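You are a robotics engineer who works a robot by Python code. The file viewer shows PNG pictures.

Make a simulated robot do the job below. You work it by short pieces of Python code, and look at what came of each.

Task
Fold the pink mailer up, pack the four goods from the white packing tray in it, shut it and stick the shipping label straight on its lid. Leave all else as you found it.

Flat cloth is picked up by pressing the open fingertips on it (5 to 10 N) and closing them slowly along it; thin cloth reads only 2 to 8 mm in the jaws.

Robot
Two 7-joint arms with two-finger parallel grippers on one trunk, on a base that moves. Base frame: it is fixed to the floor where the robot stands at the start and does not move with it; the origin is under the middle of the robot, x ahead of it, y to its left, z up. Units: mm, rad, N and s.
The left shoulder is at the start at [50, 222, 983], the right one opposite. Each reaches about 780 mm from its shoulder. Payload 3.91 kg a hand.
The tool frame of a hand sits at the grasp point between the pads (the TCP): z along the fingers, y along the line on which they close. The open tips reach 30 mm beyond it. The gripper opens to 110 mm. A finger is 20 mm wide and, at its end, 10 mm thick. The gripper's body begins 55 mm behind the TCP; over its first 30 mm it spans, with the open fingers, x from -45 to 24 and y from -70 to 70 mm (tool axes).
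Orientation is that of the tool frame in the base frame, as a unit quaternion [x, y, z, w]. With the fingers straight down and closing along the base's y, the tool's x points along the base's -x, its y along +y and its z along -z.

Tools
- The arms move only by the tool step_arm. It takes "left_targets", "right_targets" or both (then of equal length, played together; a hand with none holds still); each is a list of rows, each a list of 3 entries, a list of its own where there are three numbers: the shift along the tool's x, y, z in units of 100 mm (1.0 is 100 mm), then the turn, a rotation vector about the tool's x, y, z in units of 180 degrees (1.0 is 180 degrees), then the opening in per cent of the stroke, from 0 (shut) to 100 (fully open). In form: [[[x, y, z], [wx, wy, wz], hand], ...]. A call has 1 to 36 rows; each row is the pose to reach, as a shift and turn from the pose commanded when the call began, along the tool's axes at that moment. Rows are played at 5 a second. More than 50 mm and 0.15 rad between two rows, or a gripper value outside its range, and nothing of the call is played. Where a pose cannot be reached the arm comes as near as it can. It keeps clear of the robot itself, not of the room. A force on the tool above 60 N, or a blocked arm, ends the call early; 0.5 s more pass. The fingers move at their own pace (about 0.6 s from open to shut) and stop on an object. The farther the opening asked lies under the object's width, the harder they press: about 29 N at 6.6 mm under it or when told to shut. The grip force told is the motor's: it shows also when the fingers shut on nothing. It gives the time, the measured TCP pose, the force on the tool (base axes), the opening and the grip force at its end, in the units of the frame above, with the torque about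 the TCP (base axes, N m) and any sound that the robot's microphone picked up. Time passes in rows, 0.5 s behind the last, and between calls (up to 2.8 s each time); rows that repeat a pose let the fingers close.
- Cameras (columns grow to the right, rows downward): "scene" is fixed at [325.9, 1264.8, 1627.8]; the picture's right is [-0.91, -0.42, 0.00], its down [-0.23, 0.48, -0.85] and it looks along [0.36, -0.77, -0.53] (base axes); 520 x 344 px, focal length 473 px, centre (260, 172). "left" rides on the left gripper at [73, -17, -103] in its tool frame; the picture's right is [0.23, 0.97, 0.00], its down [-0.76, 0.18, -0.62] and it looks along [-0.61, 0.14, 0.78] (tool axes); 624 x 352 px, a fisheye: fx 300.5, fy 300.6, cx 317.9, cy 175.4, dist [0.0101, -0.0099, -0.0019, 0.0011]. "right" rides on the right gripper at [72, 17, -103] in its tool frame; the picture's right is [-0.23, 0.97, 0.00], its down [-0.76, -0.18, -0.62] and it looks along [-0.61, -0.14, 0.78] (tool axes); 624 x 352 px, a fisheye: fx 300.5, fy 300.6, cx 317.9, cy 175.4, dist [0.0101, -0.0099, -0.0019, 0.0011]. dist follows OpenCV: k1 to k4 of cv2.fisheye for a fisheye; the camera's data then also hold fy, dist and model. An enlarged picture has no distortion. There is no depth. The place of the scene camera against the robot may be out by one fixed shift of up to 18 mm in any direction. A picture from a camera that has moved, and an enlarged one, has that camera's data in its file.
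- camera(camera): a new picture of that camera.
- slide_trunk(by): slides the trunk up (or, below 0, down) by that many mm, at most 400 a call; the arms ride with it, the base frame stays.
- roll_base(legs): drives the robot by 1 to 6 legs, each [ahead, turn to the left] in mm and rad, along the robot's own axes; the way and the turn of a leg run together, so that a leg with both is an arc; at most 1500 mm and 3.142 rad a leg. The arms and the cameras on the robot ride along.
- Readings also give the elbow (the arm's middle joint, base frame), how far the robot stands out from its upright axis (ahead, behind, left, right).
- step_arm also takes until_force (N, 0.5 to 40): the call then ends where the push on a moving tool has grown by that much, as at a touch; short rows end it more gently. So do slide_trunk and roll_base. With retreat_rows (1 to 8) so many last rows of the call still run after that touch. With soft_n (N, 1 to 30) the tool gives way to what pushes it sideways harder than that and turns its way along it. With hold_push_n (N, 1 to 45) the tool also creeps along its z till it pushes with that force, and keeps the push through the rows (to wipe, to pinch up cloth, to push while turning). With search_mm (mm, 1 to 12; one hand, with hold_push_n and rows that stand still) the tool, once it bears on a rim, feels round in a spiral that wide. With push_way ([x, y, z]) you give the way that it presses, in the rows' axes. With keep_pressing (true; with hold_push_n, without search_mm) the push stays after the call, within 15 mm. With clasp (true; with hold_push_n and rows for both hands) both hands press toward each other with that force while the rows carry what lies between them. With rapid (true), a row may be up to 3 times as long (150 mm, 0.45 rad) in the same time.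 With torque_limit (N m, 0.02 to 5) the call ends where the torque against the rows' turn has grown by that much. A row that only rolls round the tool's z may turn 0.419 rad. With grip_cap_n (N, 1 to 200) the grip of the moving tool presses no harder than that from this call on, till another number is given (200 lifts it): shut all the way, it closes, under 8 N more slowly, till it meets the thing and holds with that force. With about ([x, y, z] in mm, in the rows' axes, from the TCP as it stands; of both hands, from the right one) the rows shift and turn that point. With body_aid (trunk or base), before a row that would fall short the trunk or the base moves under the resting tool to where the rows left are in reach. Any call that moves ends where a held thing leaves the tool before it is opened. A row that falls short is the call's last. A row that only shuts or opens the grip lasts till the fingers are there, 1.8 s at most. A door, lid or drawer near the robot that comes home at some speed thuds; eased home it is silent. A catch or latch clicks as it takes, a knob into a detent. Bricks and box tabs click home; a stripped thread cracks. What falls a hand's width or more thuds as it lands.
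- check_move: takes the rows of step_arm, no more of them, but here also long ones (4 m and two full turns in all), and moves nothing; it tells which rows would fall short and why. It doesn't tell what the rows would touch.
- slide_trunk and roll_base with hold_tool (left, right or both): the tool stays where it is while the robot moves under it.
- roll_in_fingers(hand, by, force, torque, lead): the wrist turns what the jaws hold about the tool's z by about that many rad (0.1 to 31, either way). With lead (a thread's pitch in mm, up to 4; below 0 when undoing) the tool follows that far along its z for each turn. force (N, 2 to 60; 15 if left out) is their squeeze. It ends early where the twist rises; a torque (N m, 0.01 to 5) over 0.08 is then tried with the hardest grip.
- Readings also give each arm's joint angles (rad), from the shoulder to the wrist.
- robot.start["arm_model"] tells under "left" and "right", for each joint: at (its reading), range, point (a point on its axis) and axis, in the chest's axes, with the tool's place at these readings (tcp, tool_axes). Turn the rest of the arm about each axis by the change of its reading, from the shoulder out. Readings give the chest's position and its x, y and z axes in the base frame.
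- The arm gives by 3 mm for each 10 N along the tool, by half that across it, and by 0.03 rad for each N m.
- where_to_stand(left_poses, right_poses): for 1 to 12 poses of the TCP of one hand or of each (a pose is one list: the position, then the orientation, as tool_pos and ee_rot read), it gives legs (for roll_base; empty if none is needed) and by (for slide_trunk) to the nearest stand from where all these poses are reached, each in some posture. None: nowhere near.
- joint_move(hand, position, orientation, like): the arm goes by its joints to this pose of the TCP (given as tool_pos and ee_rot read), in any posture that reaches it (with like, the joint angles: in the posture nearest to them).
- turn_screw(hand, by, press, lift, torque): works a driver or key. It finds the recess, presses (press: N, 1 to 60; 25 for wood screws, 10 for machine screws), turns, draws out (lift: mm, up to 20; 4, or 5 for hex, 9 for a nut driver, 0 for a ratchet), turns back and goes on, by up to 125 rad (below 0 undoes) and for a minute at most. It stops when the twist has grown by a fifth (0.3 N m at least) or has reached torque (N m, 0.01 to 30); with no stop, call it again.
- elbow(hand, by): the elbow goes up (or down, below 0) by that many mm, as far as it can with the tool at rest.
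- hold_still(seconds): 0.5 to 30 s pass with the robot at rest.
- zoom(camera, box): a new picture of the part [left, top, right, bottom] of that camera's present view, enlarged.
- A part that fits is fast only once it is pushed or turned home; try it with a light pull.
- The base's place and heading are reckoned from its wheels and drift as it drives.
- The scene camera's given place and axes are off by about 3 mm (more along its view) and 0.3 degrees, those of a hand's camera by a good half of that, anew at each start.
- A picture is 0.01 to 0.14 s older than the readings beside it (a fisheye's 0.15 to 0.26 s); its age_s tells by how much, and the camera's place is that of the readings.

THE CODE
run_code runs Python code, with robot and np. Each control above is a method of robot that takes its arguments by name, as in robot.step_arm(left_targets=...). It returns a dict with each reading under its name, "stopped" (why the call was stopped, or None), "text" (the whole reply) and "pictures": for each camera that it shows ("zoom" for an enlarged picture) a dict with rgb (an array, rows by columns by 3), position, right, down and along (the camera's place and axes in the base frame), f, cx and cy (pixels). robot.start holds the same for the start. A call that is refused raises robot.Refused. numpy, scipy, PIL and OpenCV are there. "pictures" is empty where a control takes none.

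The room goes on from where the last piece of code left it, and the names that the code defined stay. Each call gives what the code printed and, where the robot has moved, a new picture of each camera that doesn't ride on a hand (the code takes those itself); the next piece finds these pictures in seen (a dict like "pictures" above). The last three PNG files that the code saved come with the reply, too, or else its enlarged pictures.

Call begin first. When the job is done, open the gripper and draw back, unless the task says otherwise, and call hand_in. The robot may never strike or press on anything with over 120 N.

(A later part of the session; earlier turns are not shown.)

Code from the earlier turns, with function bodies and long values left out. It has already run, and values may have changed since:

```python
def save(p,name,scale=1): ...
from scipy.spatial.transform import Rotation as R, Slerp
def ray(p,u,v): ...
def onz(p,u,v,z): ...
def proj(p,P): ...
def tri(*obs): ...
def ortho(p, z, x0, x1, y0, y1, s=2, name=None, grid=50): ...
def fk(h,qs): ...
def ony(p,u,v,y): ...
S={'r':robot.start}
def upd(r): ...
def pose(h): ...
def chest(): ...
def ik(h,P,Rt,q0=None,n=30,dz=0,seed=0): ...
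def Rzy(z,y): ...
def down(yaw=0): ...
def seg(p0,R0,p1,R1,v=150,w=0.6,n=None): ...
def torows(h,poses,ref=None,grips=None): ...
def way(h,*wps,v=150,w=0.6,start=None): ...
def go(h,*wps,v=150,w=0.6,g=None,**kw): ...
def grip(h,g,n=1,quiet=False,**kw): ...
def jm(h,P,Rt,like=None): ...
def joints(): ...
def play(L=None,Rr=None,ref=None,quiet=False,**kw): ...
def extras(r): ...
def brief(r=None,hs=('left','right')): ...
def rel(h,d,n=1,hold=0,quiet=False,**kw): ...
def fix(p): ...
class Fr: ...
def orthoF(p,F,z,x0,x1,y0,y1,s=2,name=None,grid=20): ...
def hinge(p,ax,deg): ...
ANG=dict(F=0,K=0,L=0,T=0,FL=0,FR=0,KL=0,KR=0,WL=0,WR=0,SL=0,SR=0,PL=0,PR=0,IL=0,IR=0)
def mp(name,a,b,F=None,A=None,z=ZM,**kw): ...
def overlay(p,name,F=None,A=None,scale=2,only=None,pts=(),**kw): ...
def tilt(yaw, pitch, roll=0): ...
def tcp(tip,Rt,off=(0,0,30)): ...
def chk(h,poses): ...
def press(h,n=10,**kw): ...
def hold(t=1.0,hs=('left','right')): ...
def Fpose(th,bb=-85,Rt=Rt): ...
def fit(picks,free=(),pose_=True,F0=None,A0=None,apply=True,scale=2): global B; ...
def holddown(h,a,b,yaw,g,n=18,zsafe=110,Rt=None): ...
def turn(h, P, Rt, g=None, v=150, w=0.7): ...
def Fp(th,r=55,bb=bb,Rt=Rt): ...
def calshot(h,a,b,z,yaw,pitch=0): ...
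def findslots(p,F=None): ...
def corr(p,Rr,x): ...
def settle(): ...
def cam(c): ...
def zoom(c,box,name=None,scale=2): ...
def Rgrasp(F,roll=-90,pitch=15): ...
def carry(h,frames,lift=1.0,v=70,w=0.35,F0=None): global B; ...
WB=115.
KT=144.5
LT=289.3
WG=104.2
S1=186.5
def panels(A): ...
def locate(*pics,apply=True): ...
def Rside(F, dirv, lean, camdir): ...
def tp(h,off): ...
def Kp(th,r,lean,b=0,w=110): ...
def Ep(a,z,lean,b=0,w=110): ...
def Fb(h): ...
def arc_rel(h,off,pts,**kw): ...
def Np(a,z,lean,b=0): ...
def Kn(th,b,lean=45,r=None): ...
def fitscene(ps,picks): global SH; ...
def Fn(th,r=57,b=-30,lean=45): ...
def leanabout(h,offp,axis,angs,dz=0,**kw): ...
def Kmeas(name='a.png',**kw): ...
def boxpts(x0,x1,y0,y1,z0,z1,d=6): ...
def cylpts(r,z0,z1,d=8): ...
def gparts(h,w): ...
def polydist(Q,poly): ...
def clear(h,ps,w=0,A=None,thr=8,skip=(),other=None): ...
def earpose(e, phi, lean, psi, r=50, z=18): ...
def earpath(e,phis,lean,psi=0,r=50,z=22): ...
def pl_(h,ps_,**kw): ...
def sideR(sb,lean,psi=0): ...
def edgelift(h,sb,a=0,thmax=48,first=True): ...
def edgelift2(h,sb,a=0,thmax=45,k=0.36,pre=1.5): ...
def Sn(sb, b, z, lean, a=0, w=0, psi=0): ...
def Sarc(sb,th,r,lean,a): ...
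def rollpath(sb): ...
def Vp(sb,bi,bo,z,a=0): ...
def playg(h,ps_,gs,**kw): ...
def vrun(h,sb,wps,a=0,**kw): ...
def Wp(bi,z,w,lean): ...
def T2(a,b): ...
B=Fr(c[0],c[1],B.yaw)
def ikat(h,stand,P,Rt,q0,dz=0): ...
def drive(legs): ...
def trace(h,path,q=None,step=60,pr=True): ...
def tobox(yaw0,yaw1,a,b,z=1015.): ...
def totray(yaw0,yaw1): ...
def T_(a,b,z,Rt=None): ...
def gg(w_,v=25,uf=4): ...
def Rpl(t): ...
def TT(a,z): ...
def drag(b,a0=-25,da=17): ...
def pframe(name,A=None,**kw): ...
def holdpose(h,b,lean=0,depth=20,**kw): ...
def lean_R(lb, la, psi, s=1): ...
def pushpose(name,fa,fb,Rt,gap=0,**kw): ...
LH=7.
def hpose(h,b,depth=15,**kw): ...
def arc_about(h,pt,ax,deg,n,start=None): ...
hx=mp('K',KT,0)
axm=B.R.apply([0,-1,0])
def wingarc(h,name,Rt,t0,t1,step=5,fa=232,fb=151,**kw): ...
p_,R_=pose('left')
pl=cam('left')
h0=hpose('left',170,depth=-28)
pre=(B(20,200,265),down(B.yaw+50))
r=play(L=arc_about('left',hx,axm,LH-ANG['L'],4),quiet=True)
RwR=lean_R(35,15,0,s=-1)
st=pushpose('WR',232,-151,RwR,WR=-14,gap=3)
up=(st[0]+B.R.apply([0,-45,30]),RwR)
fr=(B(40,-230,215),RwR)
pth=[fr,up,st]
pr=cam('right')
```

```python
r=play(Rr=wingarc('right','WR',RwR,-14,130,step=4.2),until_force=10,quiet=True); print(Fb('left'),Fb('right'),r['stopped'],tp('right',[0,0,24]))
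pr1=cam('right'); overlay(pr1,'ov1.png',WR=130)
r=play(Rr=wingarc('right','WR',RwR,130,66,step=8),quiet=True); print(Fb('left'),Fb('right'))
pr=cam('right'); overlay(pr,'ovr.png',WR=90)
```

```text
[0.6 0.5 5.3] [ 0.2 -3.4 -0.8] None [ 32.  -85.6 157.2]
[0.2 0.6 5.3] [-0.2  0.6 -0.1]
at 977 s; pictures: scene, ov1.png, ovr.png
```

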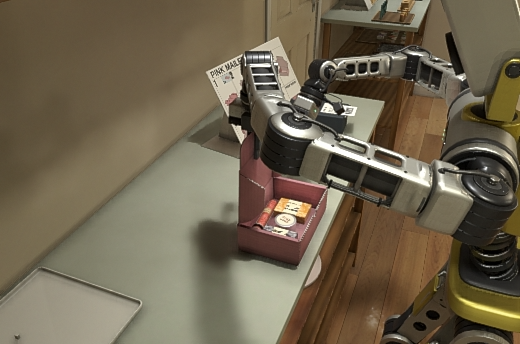

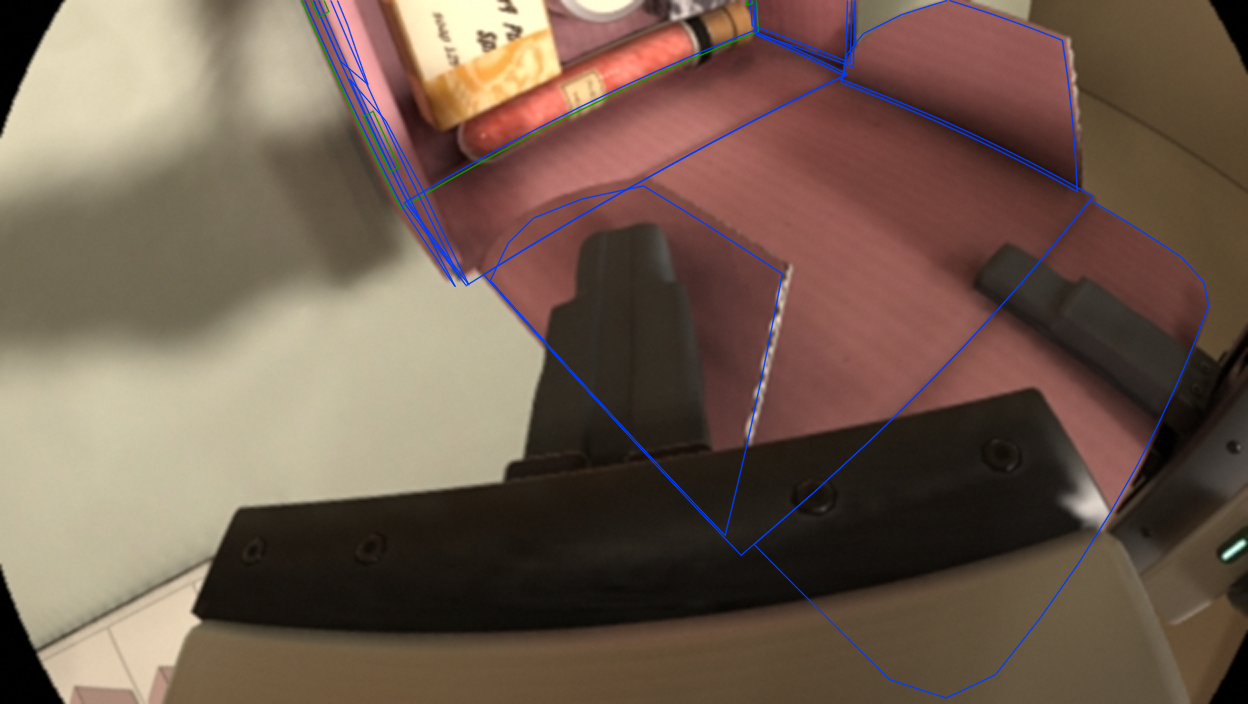

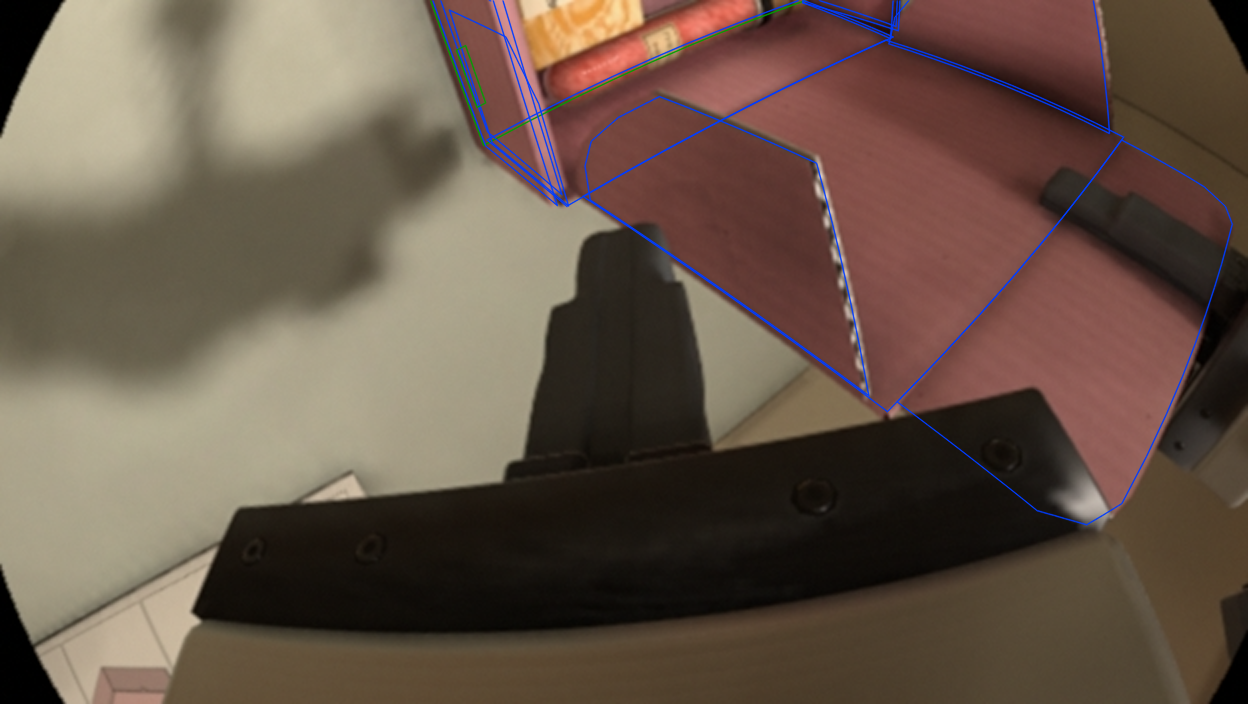

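```python
ANG['WR']=90; ANG['WL']=91
p_,R_=pose('right')
go('right',(p_+B.R.apply([-10,-50,30]),R_),(B(10,-225,215),tilt(B.yaw+30,25)),v=120,quiet=True,g=100)
def tuckpose(b,d,lam,**kw):
    M=pframe('T',**kw)
    z=-M[:,0]*np.cos(np.radians(lam))-M[:,1]*np.sin(np.radians(lam)); y=M[:,2]
    Rt=R.from_matrix(np.c_[np.cross(y,z),y,z])
    return (tcp(mp('T',LT+d,b,**kw),Rt),Rt)
print((tuckpose(20,15,0)[1].inv()*pose('left')[1]).magnitude())
for b,d,lam in ((20,16,0),(20,20,20),(20,22,30),(10,22,35),(35,22,40),(50,24,50),(0,20,25)):
    q=np.array(S['r']['left_joint angles']); mm=[]; out=[]
    for th in (0,20,40,60,80,95,110):
        w_=tuckpose(b,d,lam,T=th)
        c=clear('left',w_,3,A=dict(ANG,T=th),thr=8,skip=('f/T',))
        o=ik('left',*w_,q0=q)[0]; q=o[1]; mm.append(round(o[0],2) if o[3]<0.1 else -1)
        if c: out.append((th,c))
    print((b,d,lam),mm,q.round(1),out)
```

```text
0.004352370469737796
(20, 16, 0) [0.46, 0.61, 0.6, 0.42, 0.21, 0.07, -1] [ 1.9 -0.3 -2.6  1.9 -2.9  2.   1.1] []
(20, 20, 20) [0.65, 0.76, 0.46, 0.16, -1, -1, -1] [ 2.  -0.3 -2.6  2.1 -2.9  2.   1.1] []
(20, 22, 30) [0.74, 0.72, 0.44, 0.15, -1, 0.1, 0.49] [-0.   0.1 -0.4  2.  -2.4  0.1 -2.4] []
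(10, 22, 35) [0.79, 0.72, 0.45, 0.2, 0.0, 0.19, 0.5] [ 0.1  0.2 -0.5  2.  -2.3  0.1 -2.4] [(110, {'body/WL': 2})]
(35, 22, 40) [0.82, 0.7, 0.44, 0.29, 0.25, 0.34, 0.49] [ 0.2  0.4 -0.6  2.  -2.2  0.  -2.3] [(95, {'body/WL': 4}), (110, {'f1/WL': 7, 'body/WL': 0})]
(50, 24, 50) [0.88, 0.71, 0.49, 0.36, 0.34, 0.4, 0.53] [ 0.6  0.9 -1.1  2.  -1.9 -0.3 -2.2] [(95, {'f1/WL': 1}), (110, {'f1/WL': -1, 'f2/WL': 6, 'body/WL': 3})]
(0, 20, 25) [0.7, 0.77, 0.48, 0.13, -1, -1, -1] [ 2.1 -0.3 -2.6  2.1 -2.9  1.9  1.1] []
at 980 s; pictures: scene
```

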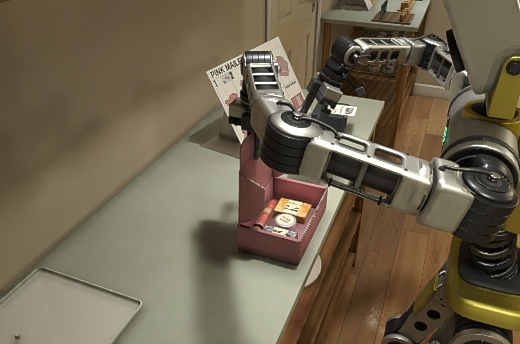

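```python
for b,d,lam in ((-15,24,35),(-25,28,42),(-10,22,25),(20,16,0),(-40,30,48),(20,20,-20)):
    arc=[tuckpose(b,d,lam,T=th) for th in range(0,113,8)]
    out=[(th,c) for th in (0,60,95,112) for c in [clear('left',tuckpose(b,d,lam,T=th),3,A=dict(ANG,T=th),thr=8,skip=('f/T',))] if c]
    print((b,d,lam),out); chk('left',[tuckpose(20,25,0),tuckpose(b,d+5,lam)]+arc)
```

```text
(-15, 24, 35) []
left hand would fall short: row 12, 13, 14, 15, 16, 17 (row 12: joint 5 at its end (1 is at the shoulder); short by 6.0 mm and 0.122 rad; another posture of the arm reaches the last pose; with body_aid the robot looks for a place from which the rows are in reach)
(-25, 28, 42) [(0, {'body/T': 5}), (60, {'body/T': 5}), (95, {'body/T': 5}), (112, {'body/T': 5})]
every row is in reach
(-10, 22, 25) []
left hand would fall short: row 12, 13, 14, 15, 16, 17 (row 12: joint 5 at its end (1 is at the shoulder); short by 6.0 mm and 0.122 rad; another posture of the arm reaches the last pose; with body_aid the robot looks for a place from which the rows are in reach)
(20, 16, 0) []
left hand would fall short: row 17 (row 17: joint 3, 6 at its end (1 is at the shoulder); short by 8.0 mm and 0.175 rad; another posture of the arm reaches the last pose; with body_aid the robot looks for a place from which the rows are in reach)
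(-40, 30, 48) [(0, {'body/T': 0}), (60, {'body/T': 0}), (95, {'body/T': 0}), (112, {'body/T': 0})]
every row is in reach
(20, 20, -20) []
left hand would fall short: row 16, 17 (row 16: joint 2, 6 at its end (1 is at the shoulder); short by 6.0 mm and 0.105 rad; another posture of the arm reaches the last pose; with body_aid the robot looks for a place from which the rows are in reach)
at 980 s; pictures: scene
```

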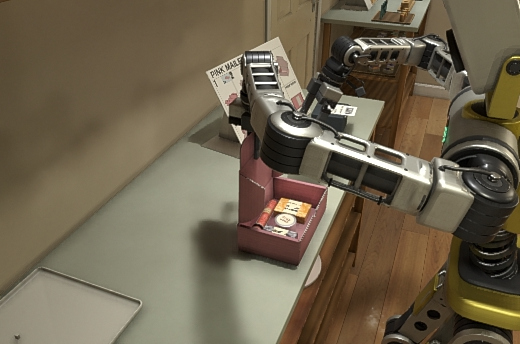

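```python
TB=(-20,30,42)
grip('left',22,n=2,quiet=True)
go('left',tuckpose(20,30,0,L=5),v=60,quiet=True)
go('left',tuckpose(0,33,21,L=5),tuckpose(*TB,L=5),v=60,w=0.5,quiet=True); go('left',tuckpose(*TB,L=5),v=30,quiet=True); print(Fb('left'))
grip('left',0,n=2,quiet=True); print(Fb('left'),S['r']['left_grip_width'],tp('left',[0,0,30]),B.inv(mp('T',LT+30,-20,L=5)))
ANG['L']=5
r=play(L=[tuckpose(*TB,T=th) for th in range(4,57,4)],quiet=True,until_force=10); print(Fb('left'),S['r']['left_wrist_torque'],r['stopped']); joints()
pr=cam('right'); overlay(pr,'ovr.png',T=56)
```

```text
[-0.4  0.4  1. ]
[ 0.2 -0.8  0.6] 2.6 [ 79.5 -21.2 246.8] [ 79.6 -20.  246.5]
[-1.9  0.4  2.4] [-0.14, 0.2, 0.04] None
left [1.414, 0.703, -1.443, 2.14, -2.494, 0.792, -0.199] [510.3, 797.4, 1161.9]
right [1.546, 1.148, -1.367, 2.066, -1.656, 1.33, -2.751] [456.3, -94.2, 1198.8]
at 989 s; pictures: scene, ovr.png
```

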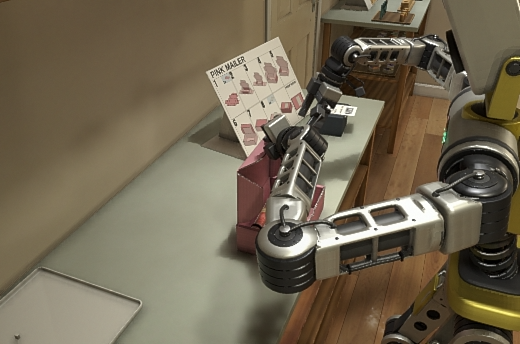

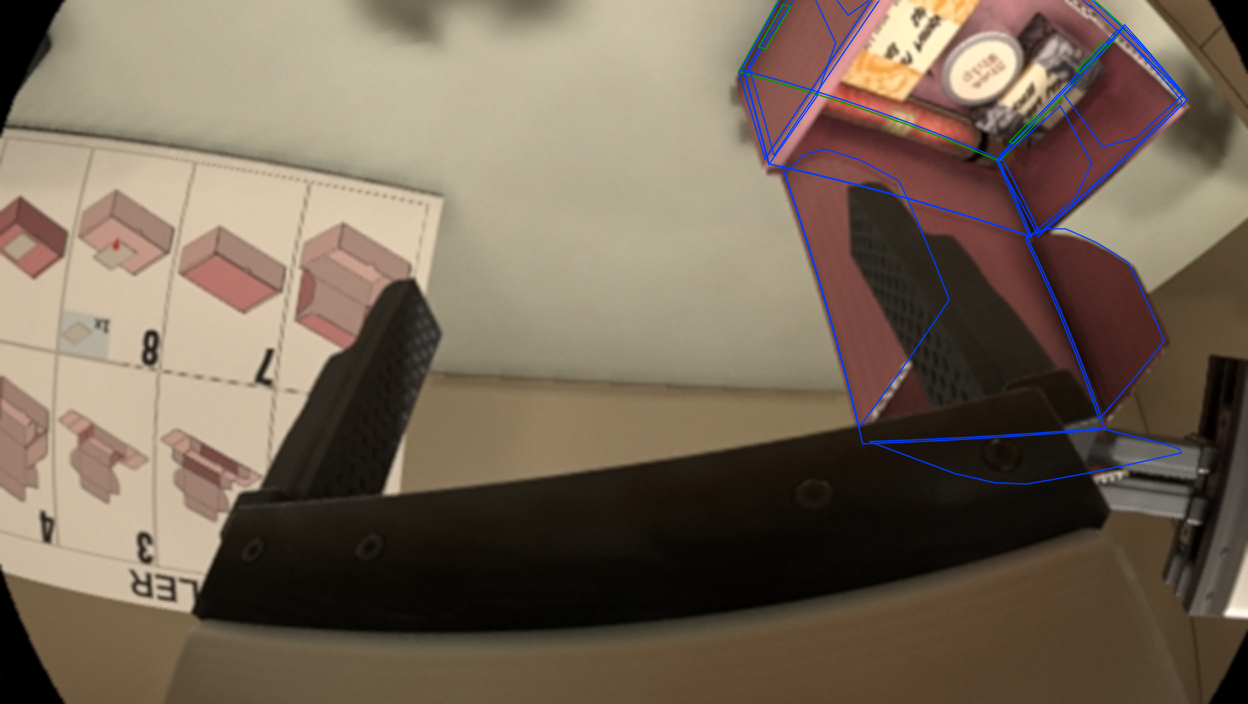

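```python
arc=[tuckpose(*TB,T=th) for th in np.arange(59,111,3)]
chk('left',arc)
r=play(L=arc[:9],quiet=True,until_force=10); print(Fb('left'),S['r']['left_wrist_torque'],r['stopped']); joints()
e=pose('left'); print(np.round(e[0]-arc[8][0],1),np.degrees((e[1].inv()*arc[8][1]).magnitude()))
chk('left',arc[9:])
go('right',(B(10,-225,215),tilt(B.yaw+45,42)),v=100,quiet=True)
pr=cam('right'); overlay(pr,'ovr.png',T=83)
```

```text
every row is in reach
[-2.1 -1.1  1.5] [-0.28, -0.05, -0.24] None
left [0.396, 0.344, -0.658, 2.182, -2.848, 0.759, -1.213] [401.1, 705.0, 941.5]
right [1.543, 1.148, -1.368, 2.066, -1.658, 1.326, -2.751] [453.9, -93.9, 1200.1]
[ 1.2 -2.   0.4] 0.611857251428952
every row is in reach
  >> ['right hand out of reach, approached as far as the arm can: row 4 (row 4: joint 7 at its end (1 is at the shoulder); short by 3.0 mm and 0.122 rad)']
at 993 s; pictures: scene, ovr.png
```

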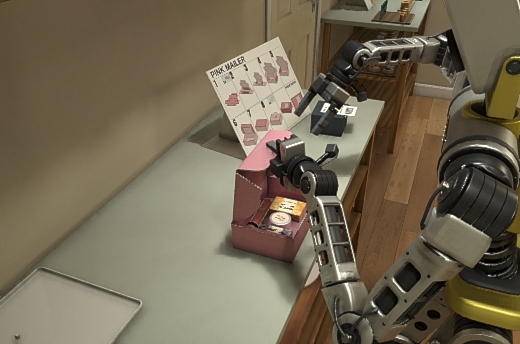

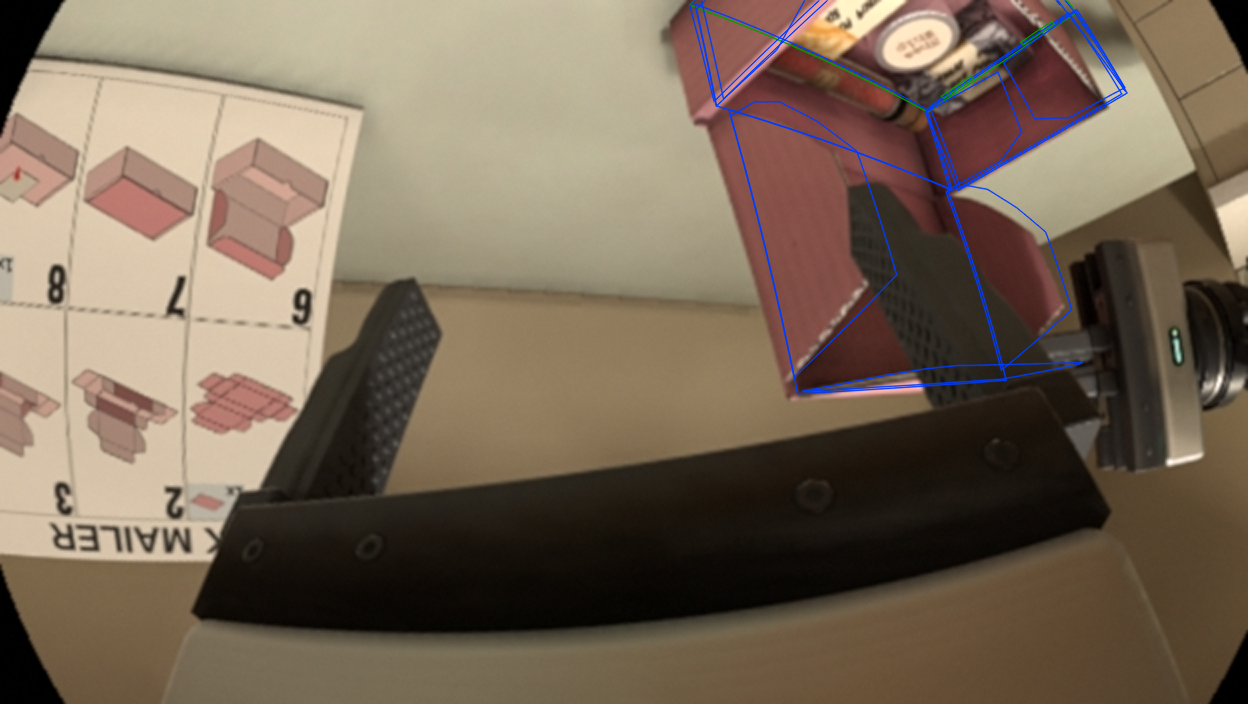

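```python
go('right',(B(20,-235,190),tilt(B.yaw+35,22)),v=100,quiet=True,g=0)
pr=cam('right'); zr=zoom('right',[320,0,600,215]); overlay(zr,'ovr.png',T=83)
ps=zoom('scene',[210,115,350,275],'s.png'); print(Fb('left'))
```

```text
[-0.4 -0.3 -0.2]
at 995 s; pictures: scene, ovr.png, s.png
```

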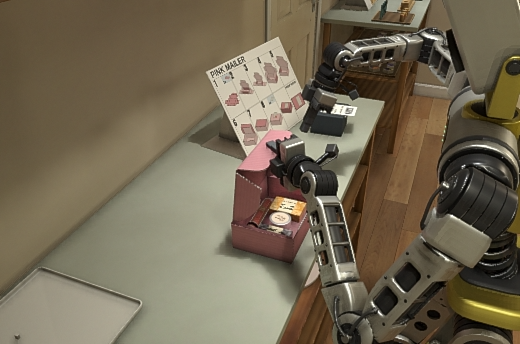

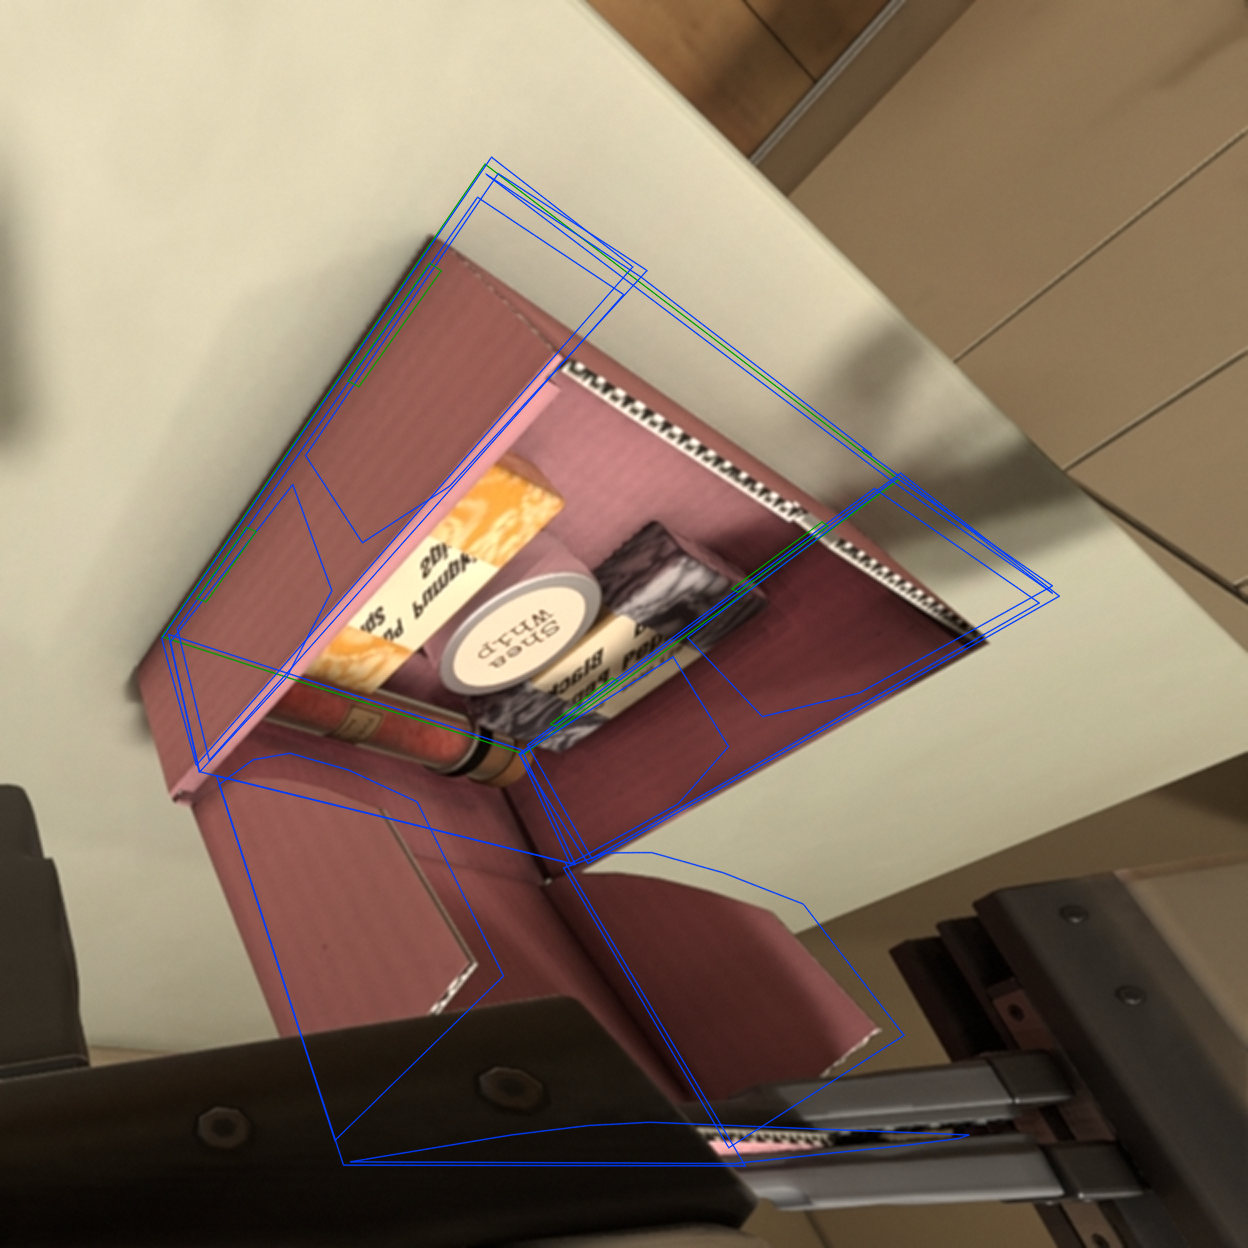

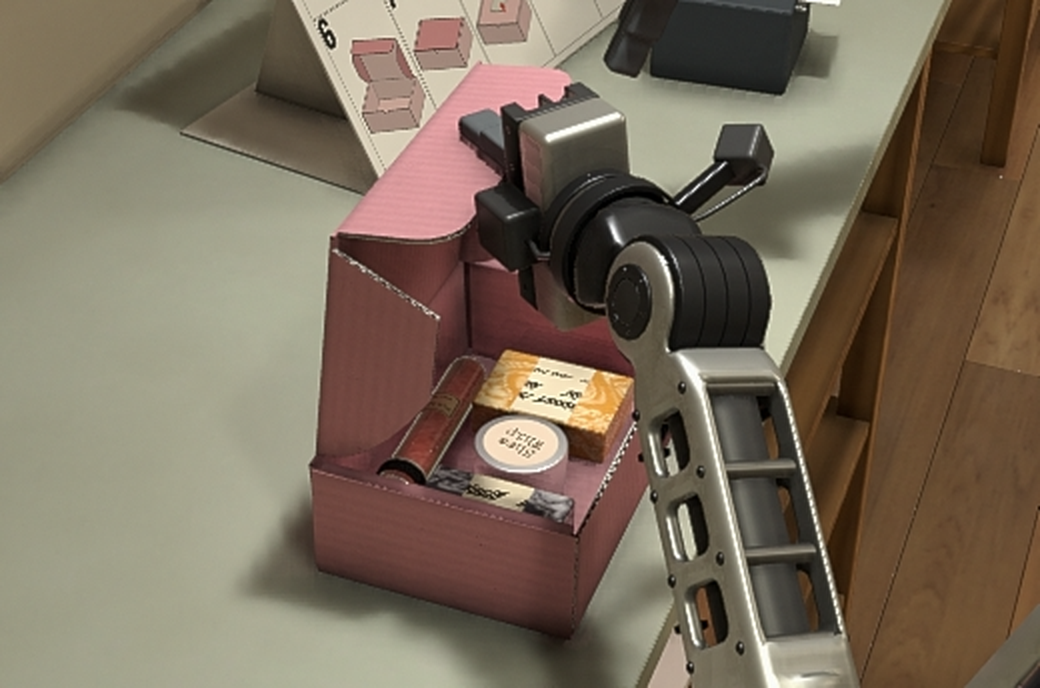

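```python
B_old=B; A_old=dict(ANG)
fit([(zr,(432,237),'SR',-75.3,-WB),(zr,(558,357),'SR',-75.3,-S1),(zr,(172,797),'SR',75.3,-S1),(zr,(137,676),'SR',75.3,-WB),(zr,(988,642),'SL',-75.3,S1),
     (zr,(475,964),'WR',261,-166.3),(zr,(880,1030),'WL',261,166.3),(zr,(385,810),'WR',208,-166.3),(zr,(773,911),'WL',208,166.3),(zr,(547,882),'L',KT,WG)],free=('K','L','WL','WR'))
def tuckang():
    n=B.R.inv().apply(pose('left')[1].apply([0,1,0])); tot=np.degrees(np.arctan2(-n[0],n[2]))%360
    return tot-ANG['K']-ANG['L']
ANG['T']=tuckang(); print(ANG['T'],tp('left',[0,0,30]),B.inv(mp('T',LT+30,-20)))
overlay(zr,'ovr.png')
```

```text
Fr(692.7,400.7,3.65) {'K': np.float64(89.5), 'L': np.float64(4.3), 'WL': np.float64(92.3), 'WR': np.float64(88.3)} res [1.7 1.3 0.4 2.3 0.3 1.4 0.2 0.2 1.5 2.9]
79.21983330523267 [ 33.6 -23.8 220.3] [ 35.1 -20.  220.1]
at 995 s; pictures: ovr.png
```

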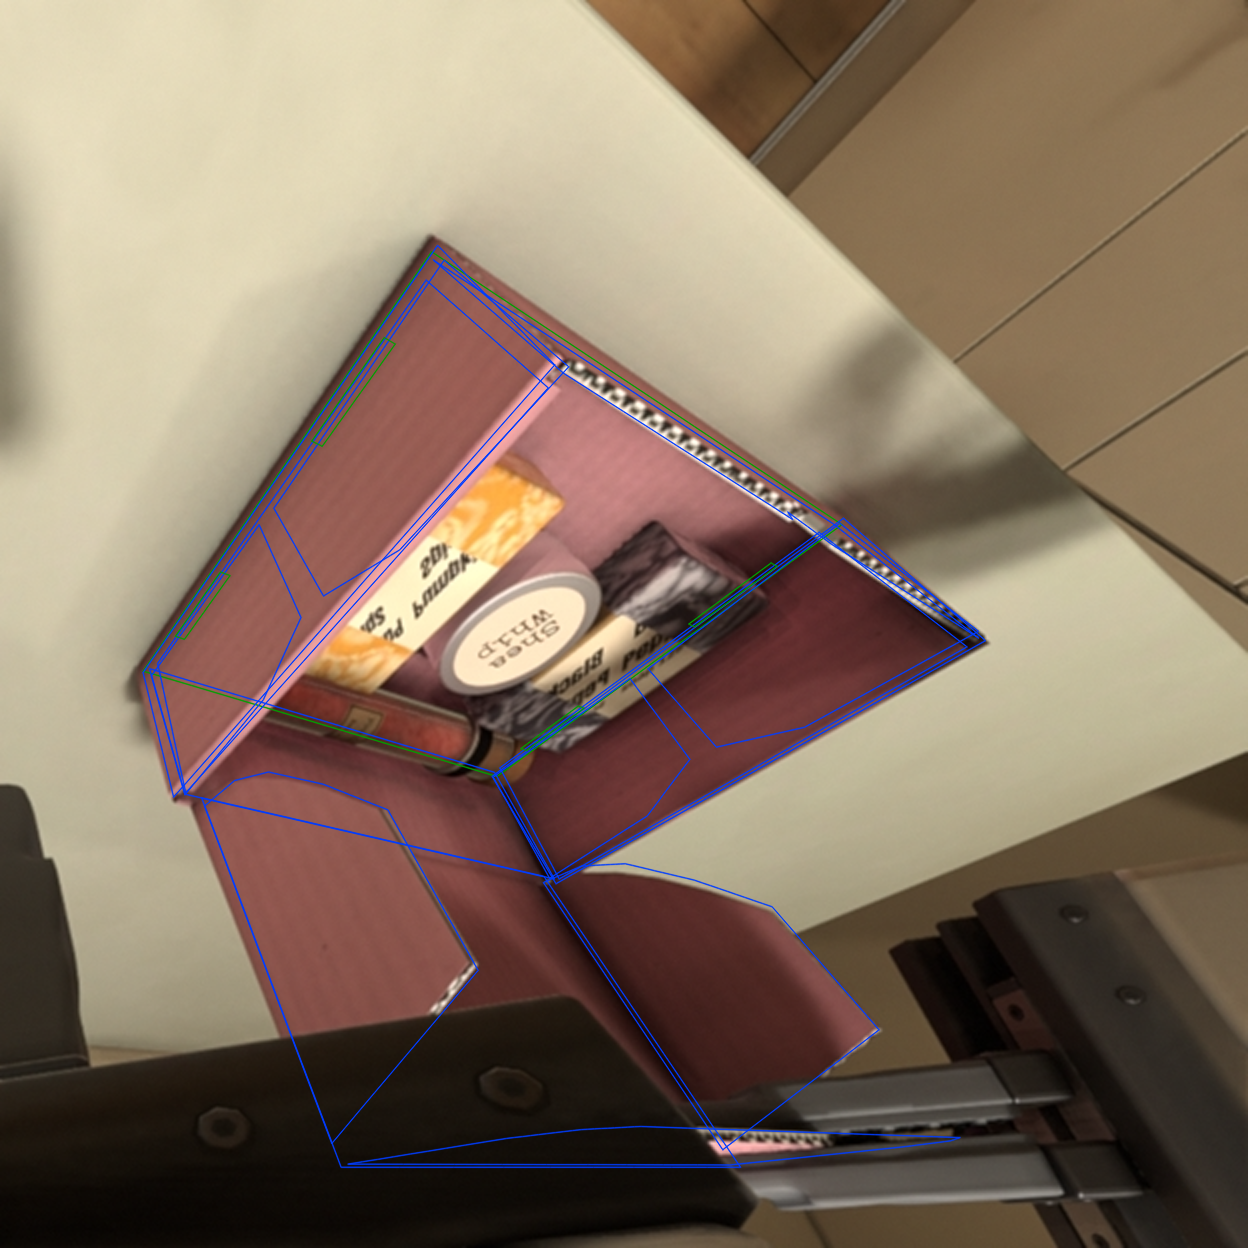

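```python
cr=mp('L',LT,0); axm=B.R.apply([0,-1,0])
arc=arc_about('left',cr,axm,32,12)
chk('left',arc)
for k in range(3):
    r=play(L=arc[4*k:4*k+4],quiet=True,until_force=10); e=pose('left')
    print(Fb('left'),r['stopped'],np.round(e[0]-arc[4*k+3][0],1),round(tuckang(),1),r['left_joint angles'],r['left_elbow'])
    if r['stopped'] or r['left_elbow'][0]>470: break
ANG['T']=tuckang()
zr=zoom('right',[320,0,600,215]); overlay(zr,'ovr.png')
```

```text
every row is in reach
[-1.8 -2.2  2.4] None [-0.4  1.5 -0.6] 90.2 [0.258, 0.288, -0.6, 2.126, -2.845, 0.522, -1.484] [367.0, 685.5, 923.7]
[-0.4  0.4  2.5] None [-0.3  0.   0.4] 100.5 [0.208, 0.281, -0.607, 2.039, -2.793, 0.272, -1.709] [356.1, 685.1, 921.0]
[-0.5  0.5  3.5] None [-0.1 -0.2 -0.4] 111.4 [0.236, 0.33, -0.675, 1.92, -2.822, -0.012, -1.775] [357.8, 699.9, 924.6]
at 999 s; pictures: scene, ovr.png
```

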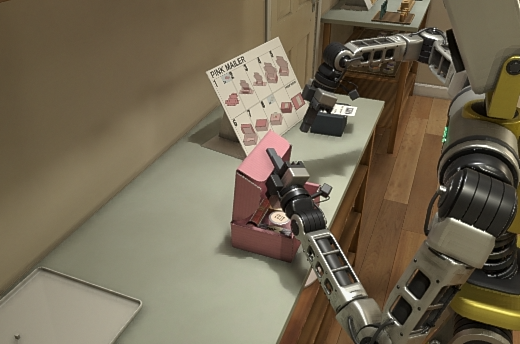

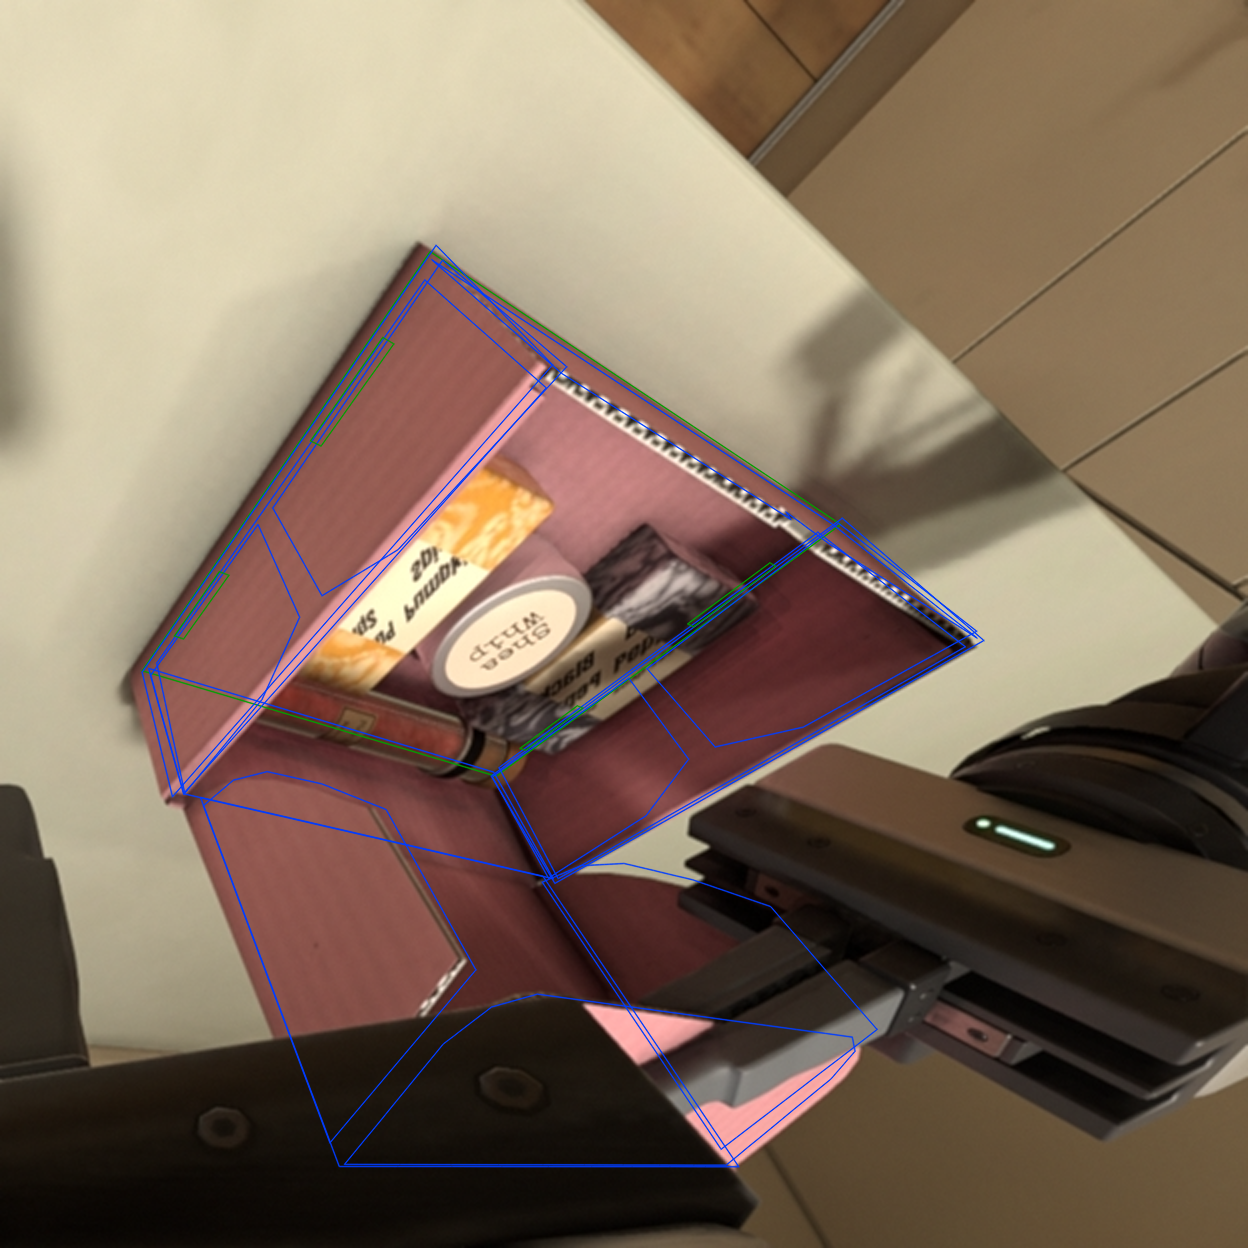

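```python
arc=arc_about('left',cr,axm,-36,12)
chk('left',arc)
r=play(L=arc,quiet=True); print(Fb('left'),r['left_wrist_torque'],round(tuckang(),1),r['left_joint angles'],r['left_elbow'])
grip('left',25,n=2,quiet=True)
p_,R_=pose('left'); tg=(p_+R_.apply([0,0,-75]),R_)
chk('left',[tg])
r=go('left',tg,v=60,quiet=True); print(Fb('left'),r['left_joint angles'],r['left_elbow'],tp('left',[0,0,30]))
ANG['T']=75
pl=cam('left'); overlay(pl,'ovl.png'); zr=zoom('right',[320,0,600,215]); overlay(zr,'ovr.png')
```

```text
every row is in reach
[-0.2 -0.7  3.3] [-0.13, -0.08, -0.05] 75.3 [0.232, -0.012, -0.4, 2.185, -2.726, 0.997, -1.646] [368.7, 601.3, 915.0]
every row is in reach
[-0.3  0.   0.1] [0.093, 0.103, -0.312, 2.452, -2.644, 1.096, -1.62] [324.6, 635.9, 907.2] [-22.7  24.8 232.3]
at 1005 s; pictures: scene, ovl.png, ovr.png
```

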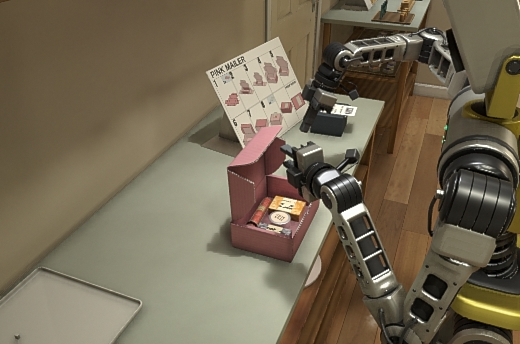

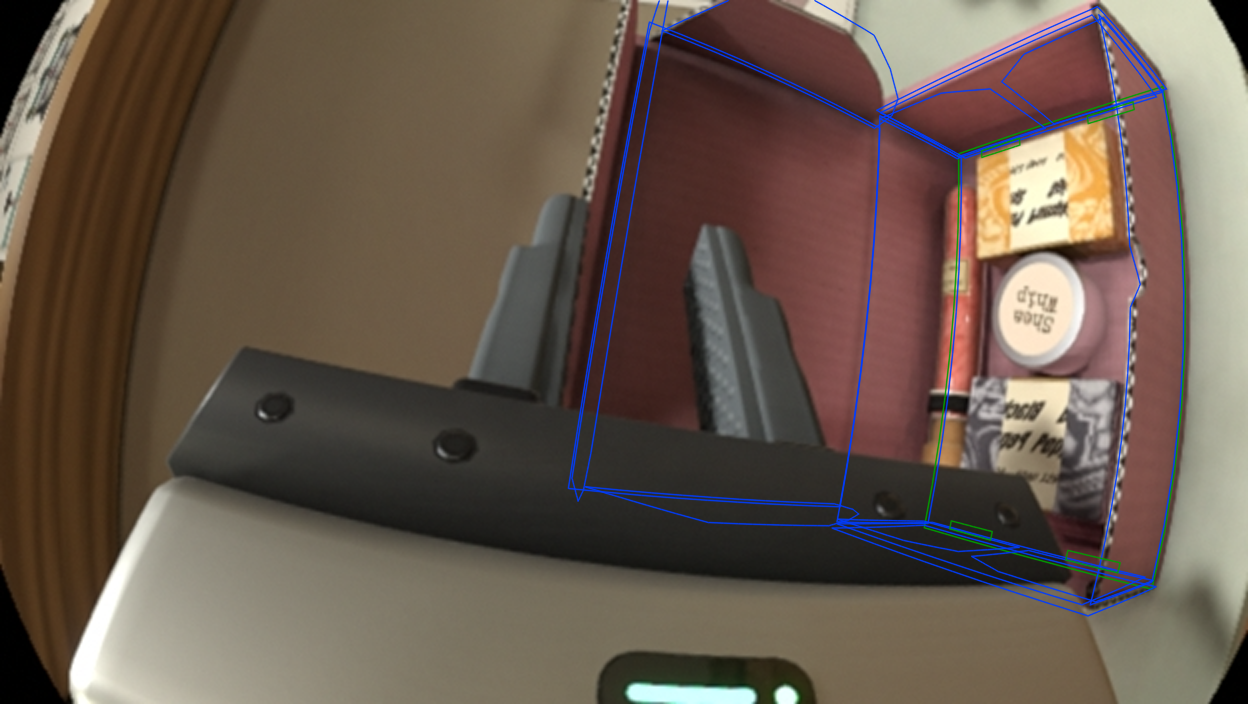

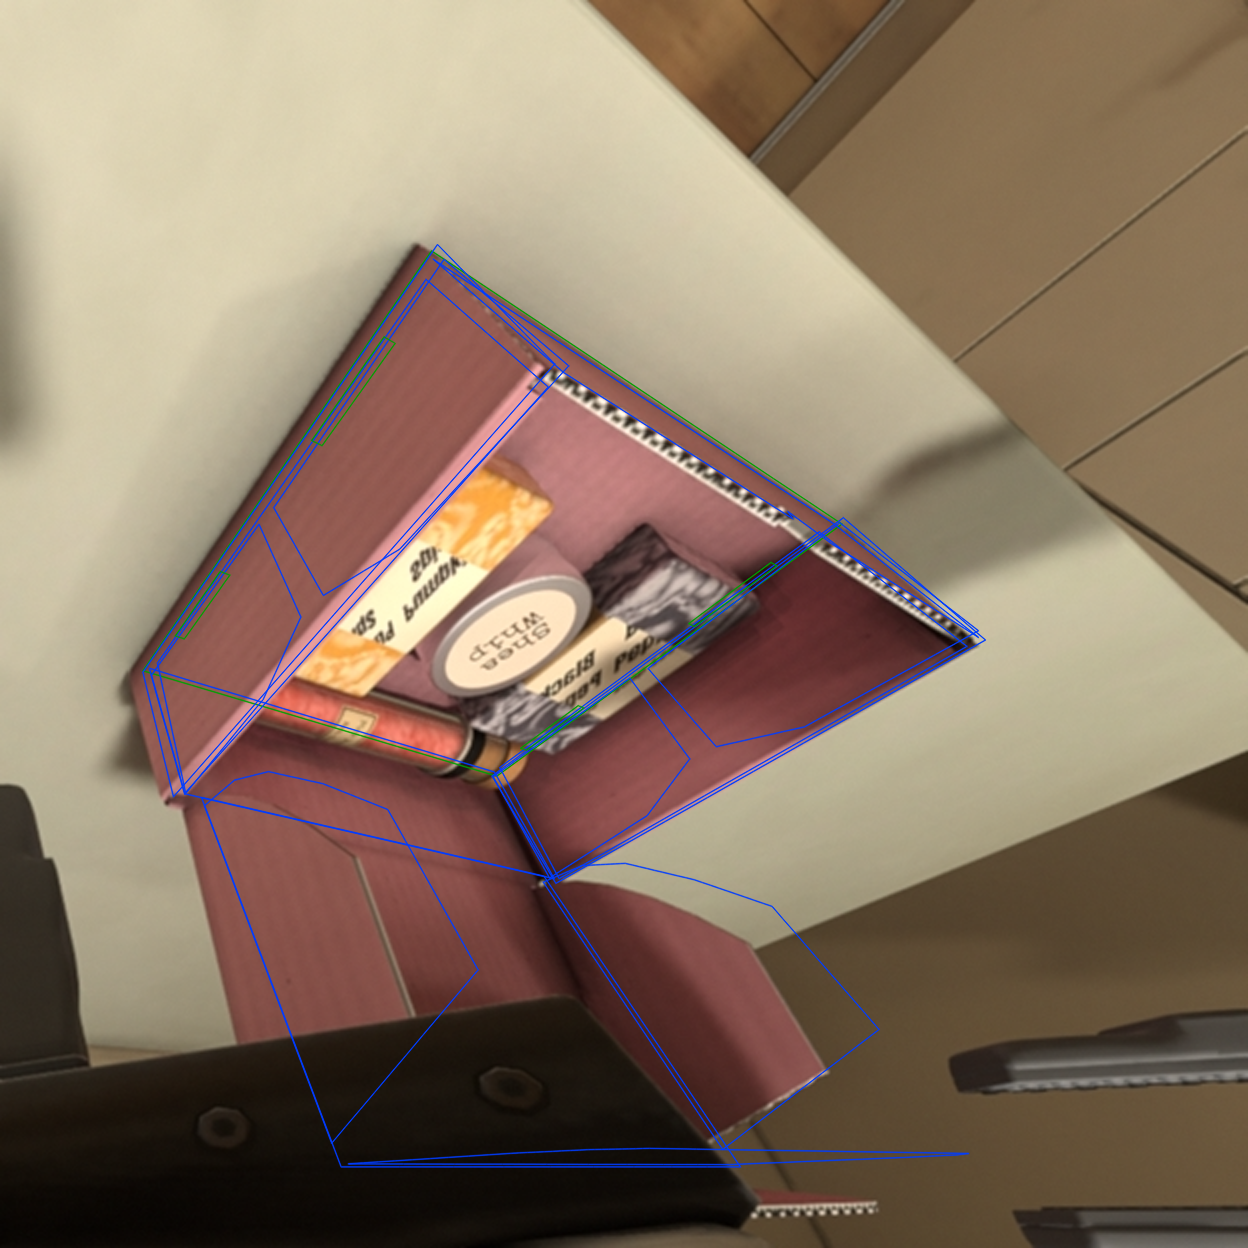

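```python
p_,R_=pose('left')
VL=(B(-40,205,225),tilt(B.yaw-25,25))
mid=(B(-55,170,255),(R_*R.from_rotvec((R_.inv()*VL[1]).as_rotvec()*0.35)))
pth=[mid,VL]
for w_ in way('left',*pth): 
    c=clear('left',w_,28,thr=20,other=('right',pose('right'),3))
    if c: print(B.inv(w_[0]).round(),c)
chk('left',way('left',*pth)); trace('left',pth)
```

```text
every row is in reach
[ 627.  567. 1116.] margin 0.1 err 0.0 [ 0.7  1.4 -0.6  2.4 -1.7  0.7 -1.8] [ 325.  900. 1151.]
[ 640.  603. 1086.] margin 0.27 err 0.0 [ 1.8  1.1 -1.5  2.2 -1.7  1.3 -2.4] [ 413.  875. 1225.]
at 1005 s; pictures: scene
```

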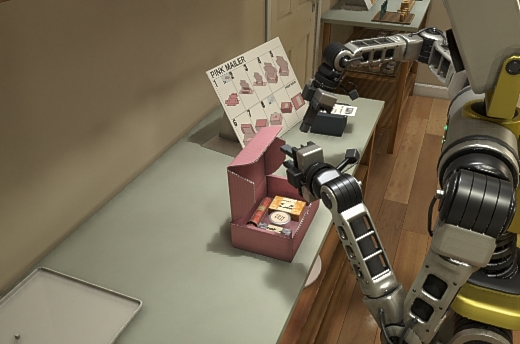

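```python
go('left',mid,v=100,w=0.45,quiet=True); joints()
go('left',VL,v=100,w=0.45,quiet=True,g=100); 
go('right',(B(-40,-205,225),tilt(B.yaw+25,25)),v=100,quiet=True,g=100); joints()
pl=cam('left'); pr=cam('right'); overlay(pl,'ovl.png'); overlay(pr,'ovr.png')
```

```text
left [0.326, 0.637, 0.066, 2.398, -1.885, 1.438, -1.962] [368.9, 790.7, 979.5]
right [1.719, 1.136, -1.655, 1.976, -1.576, 1.213, -2.908] [460.8, -88.7, 1218.6]
left [1.026, 0.929, -0.689, 2.248, -1.866, 1.761, -2.489] [439.8, 846.0, 1113.0]
right [1.794, 1.155, -1.607, 2.204, -1.649, 1.3, -2.519] [448.4, -93.2, 1228.2]
at 1011 s; pictures: scene, ovl.png, ovr.png
```

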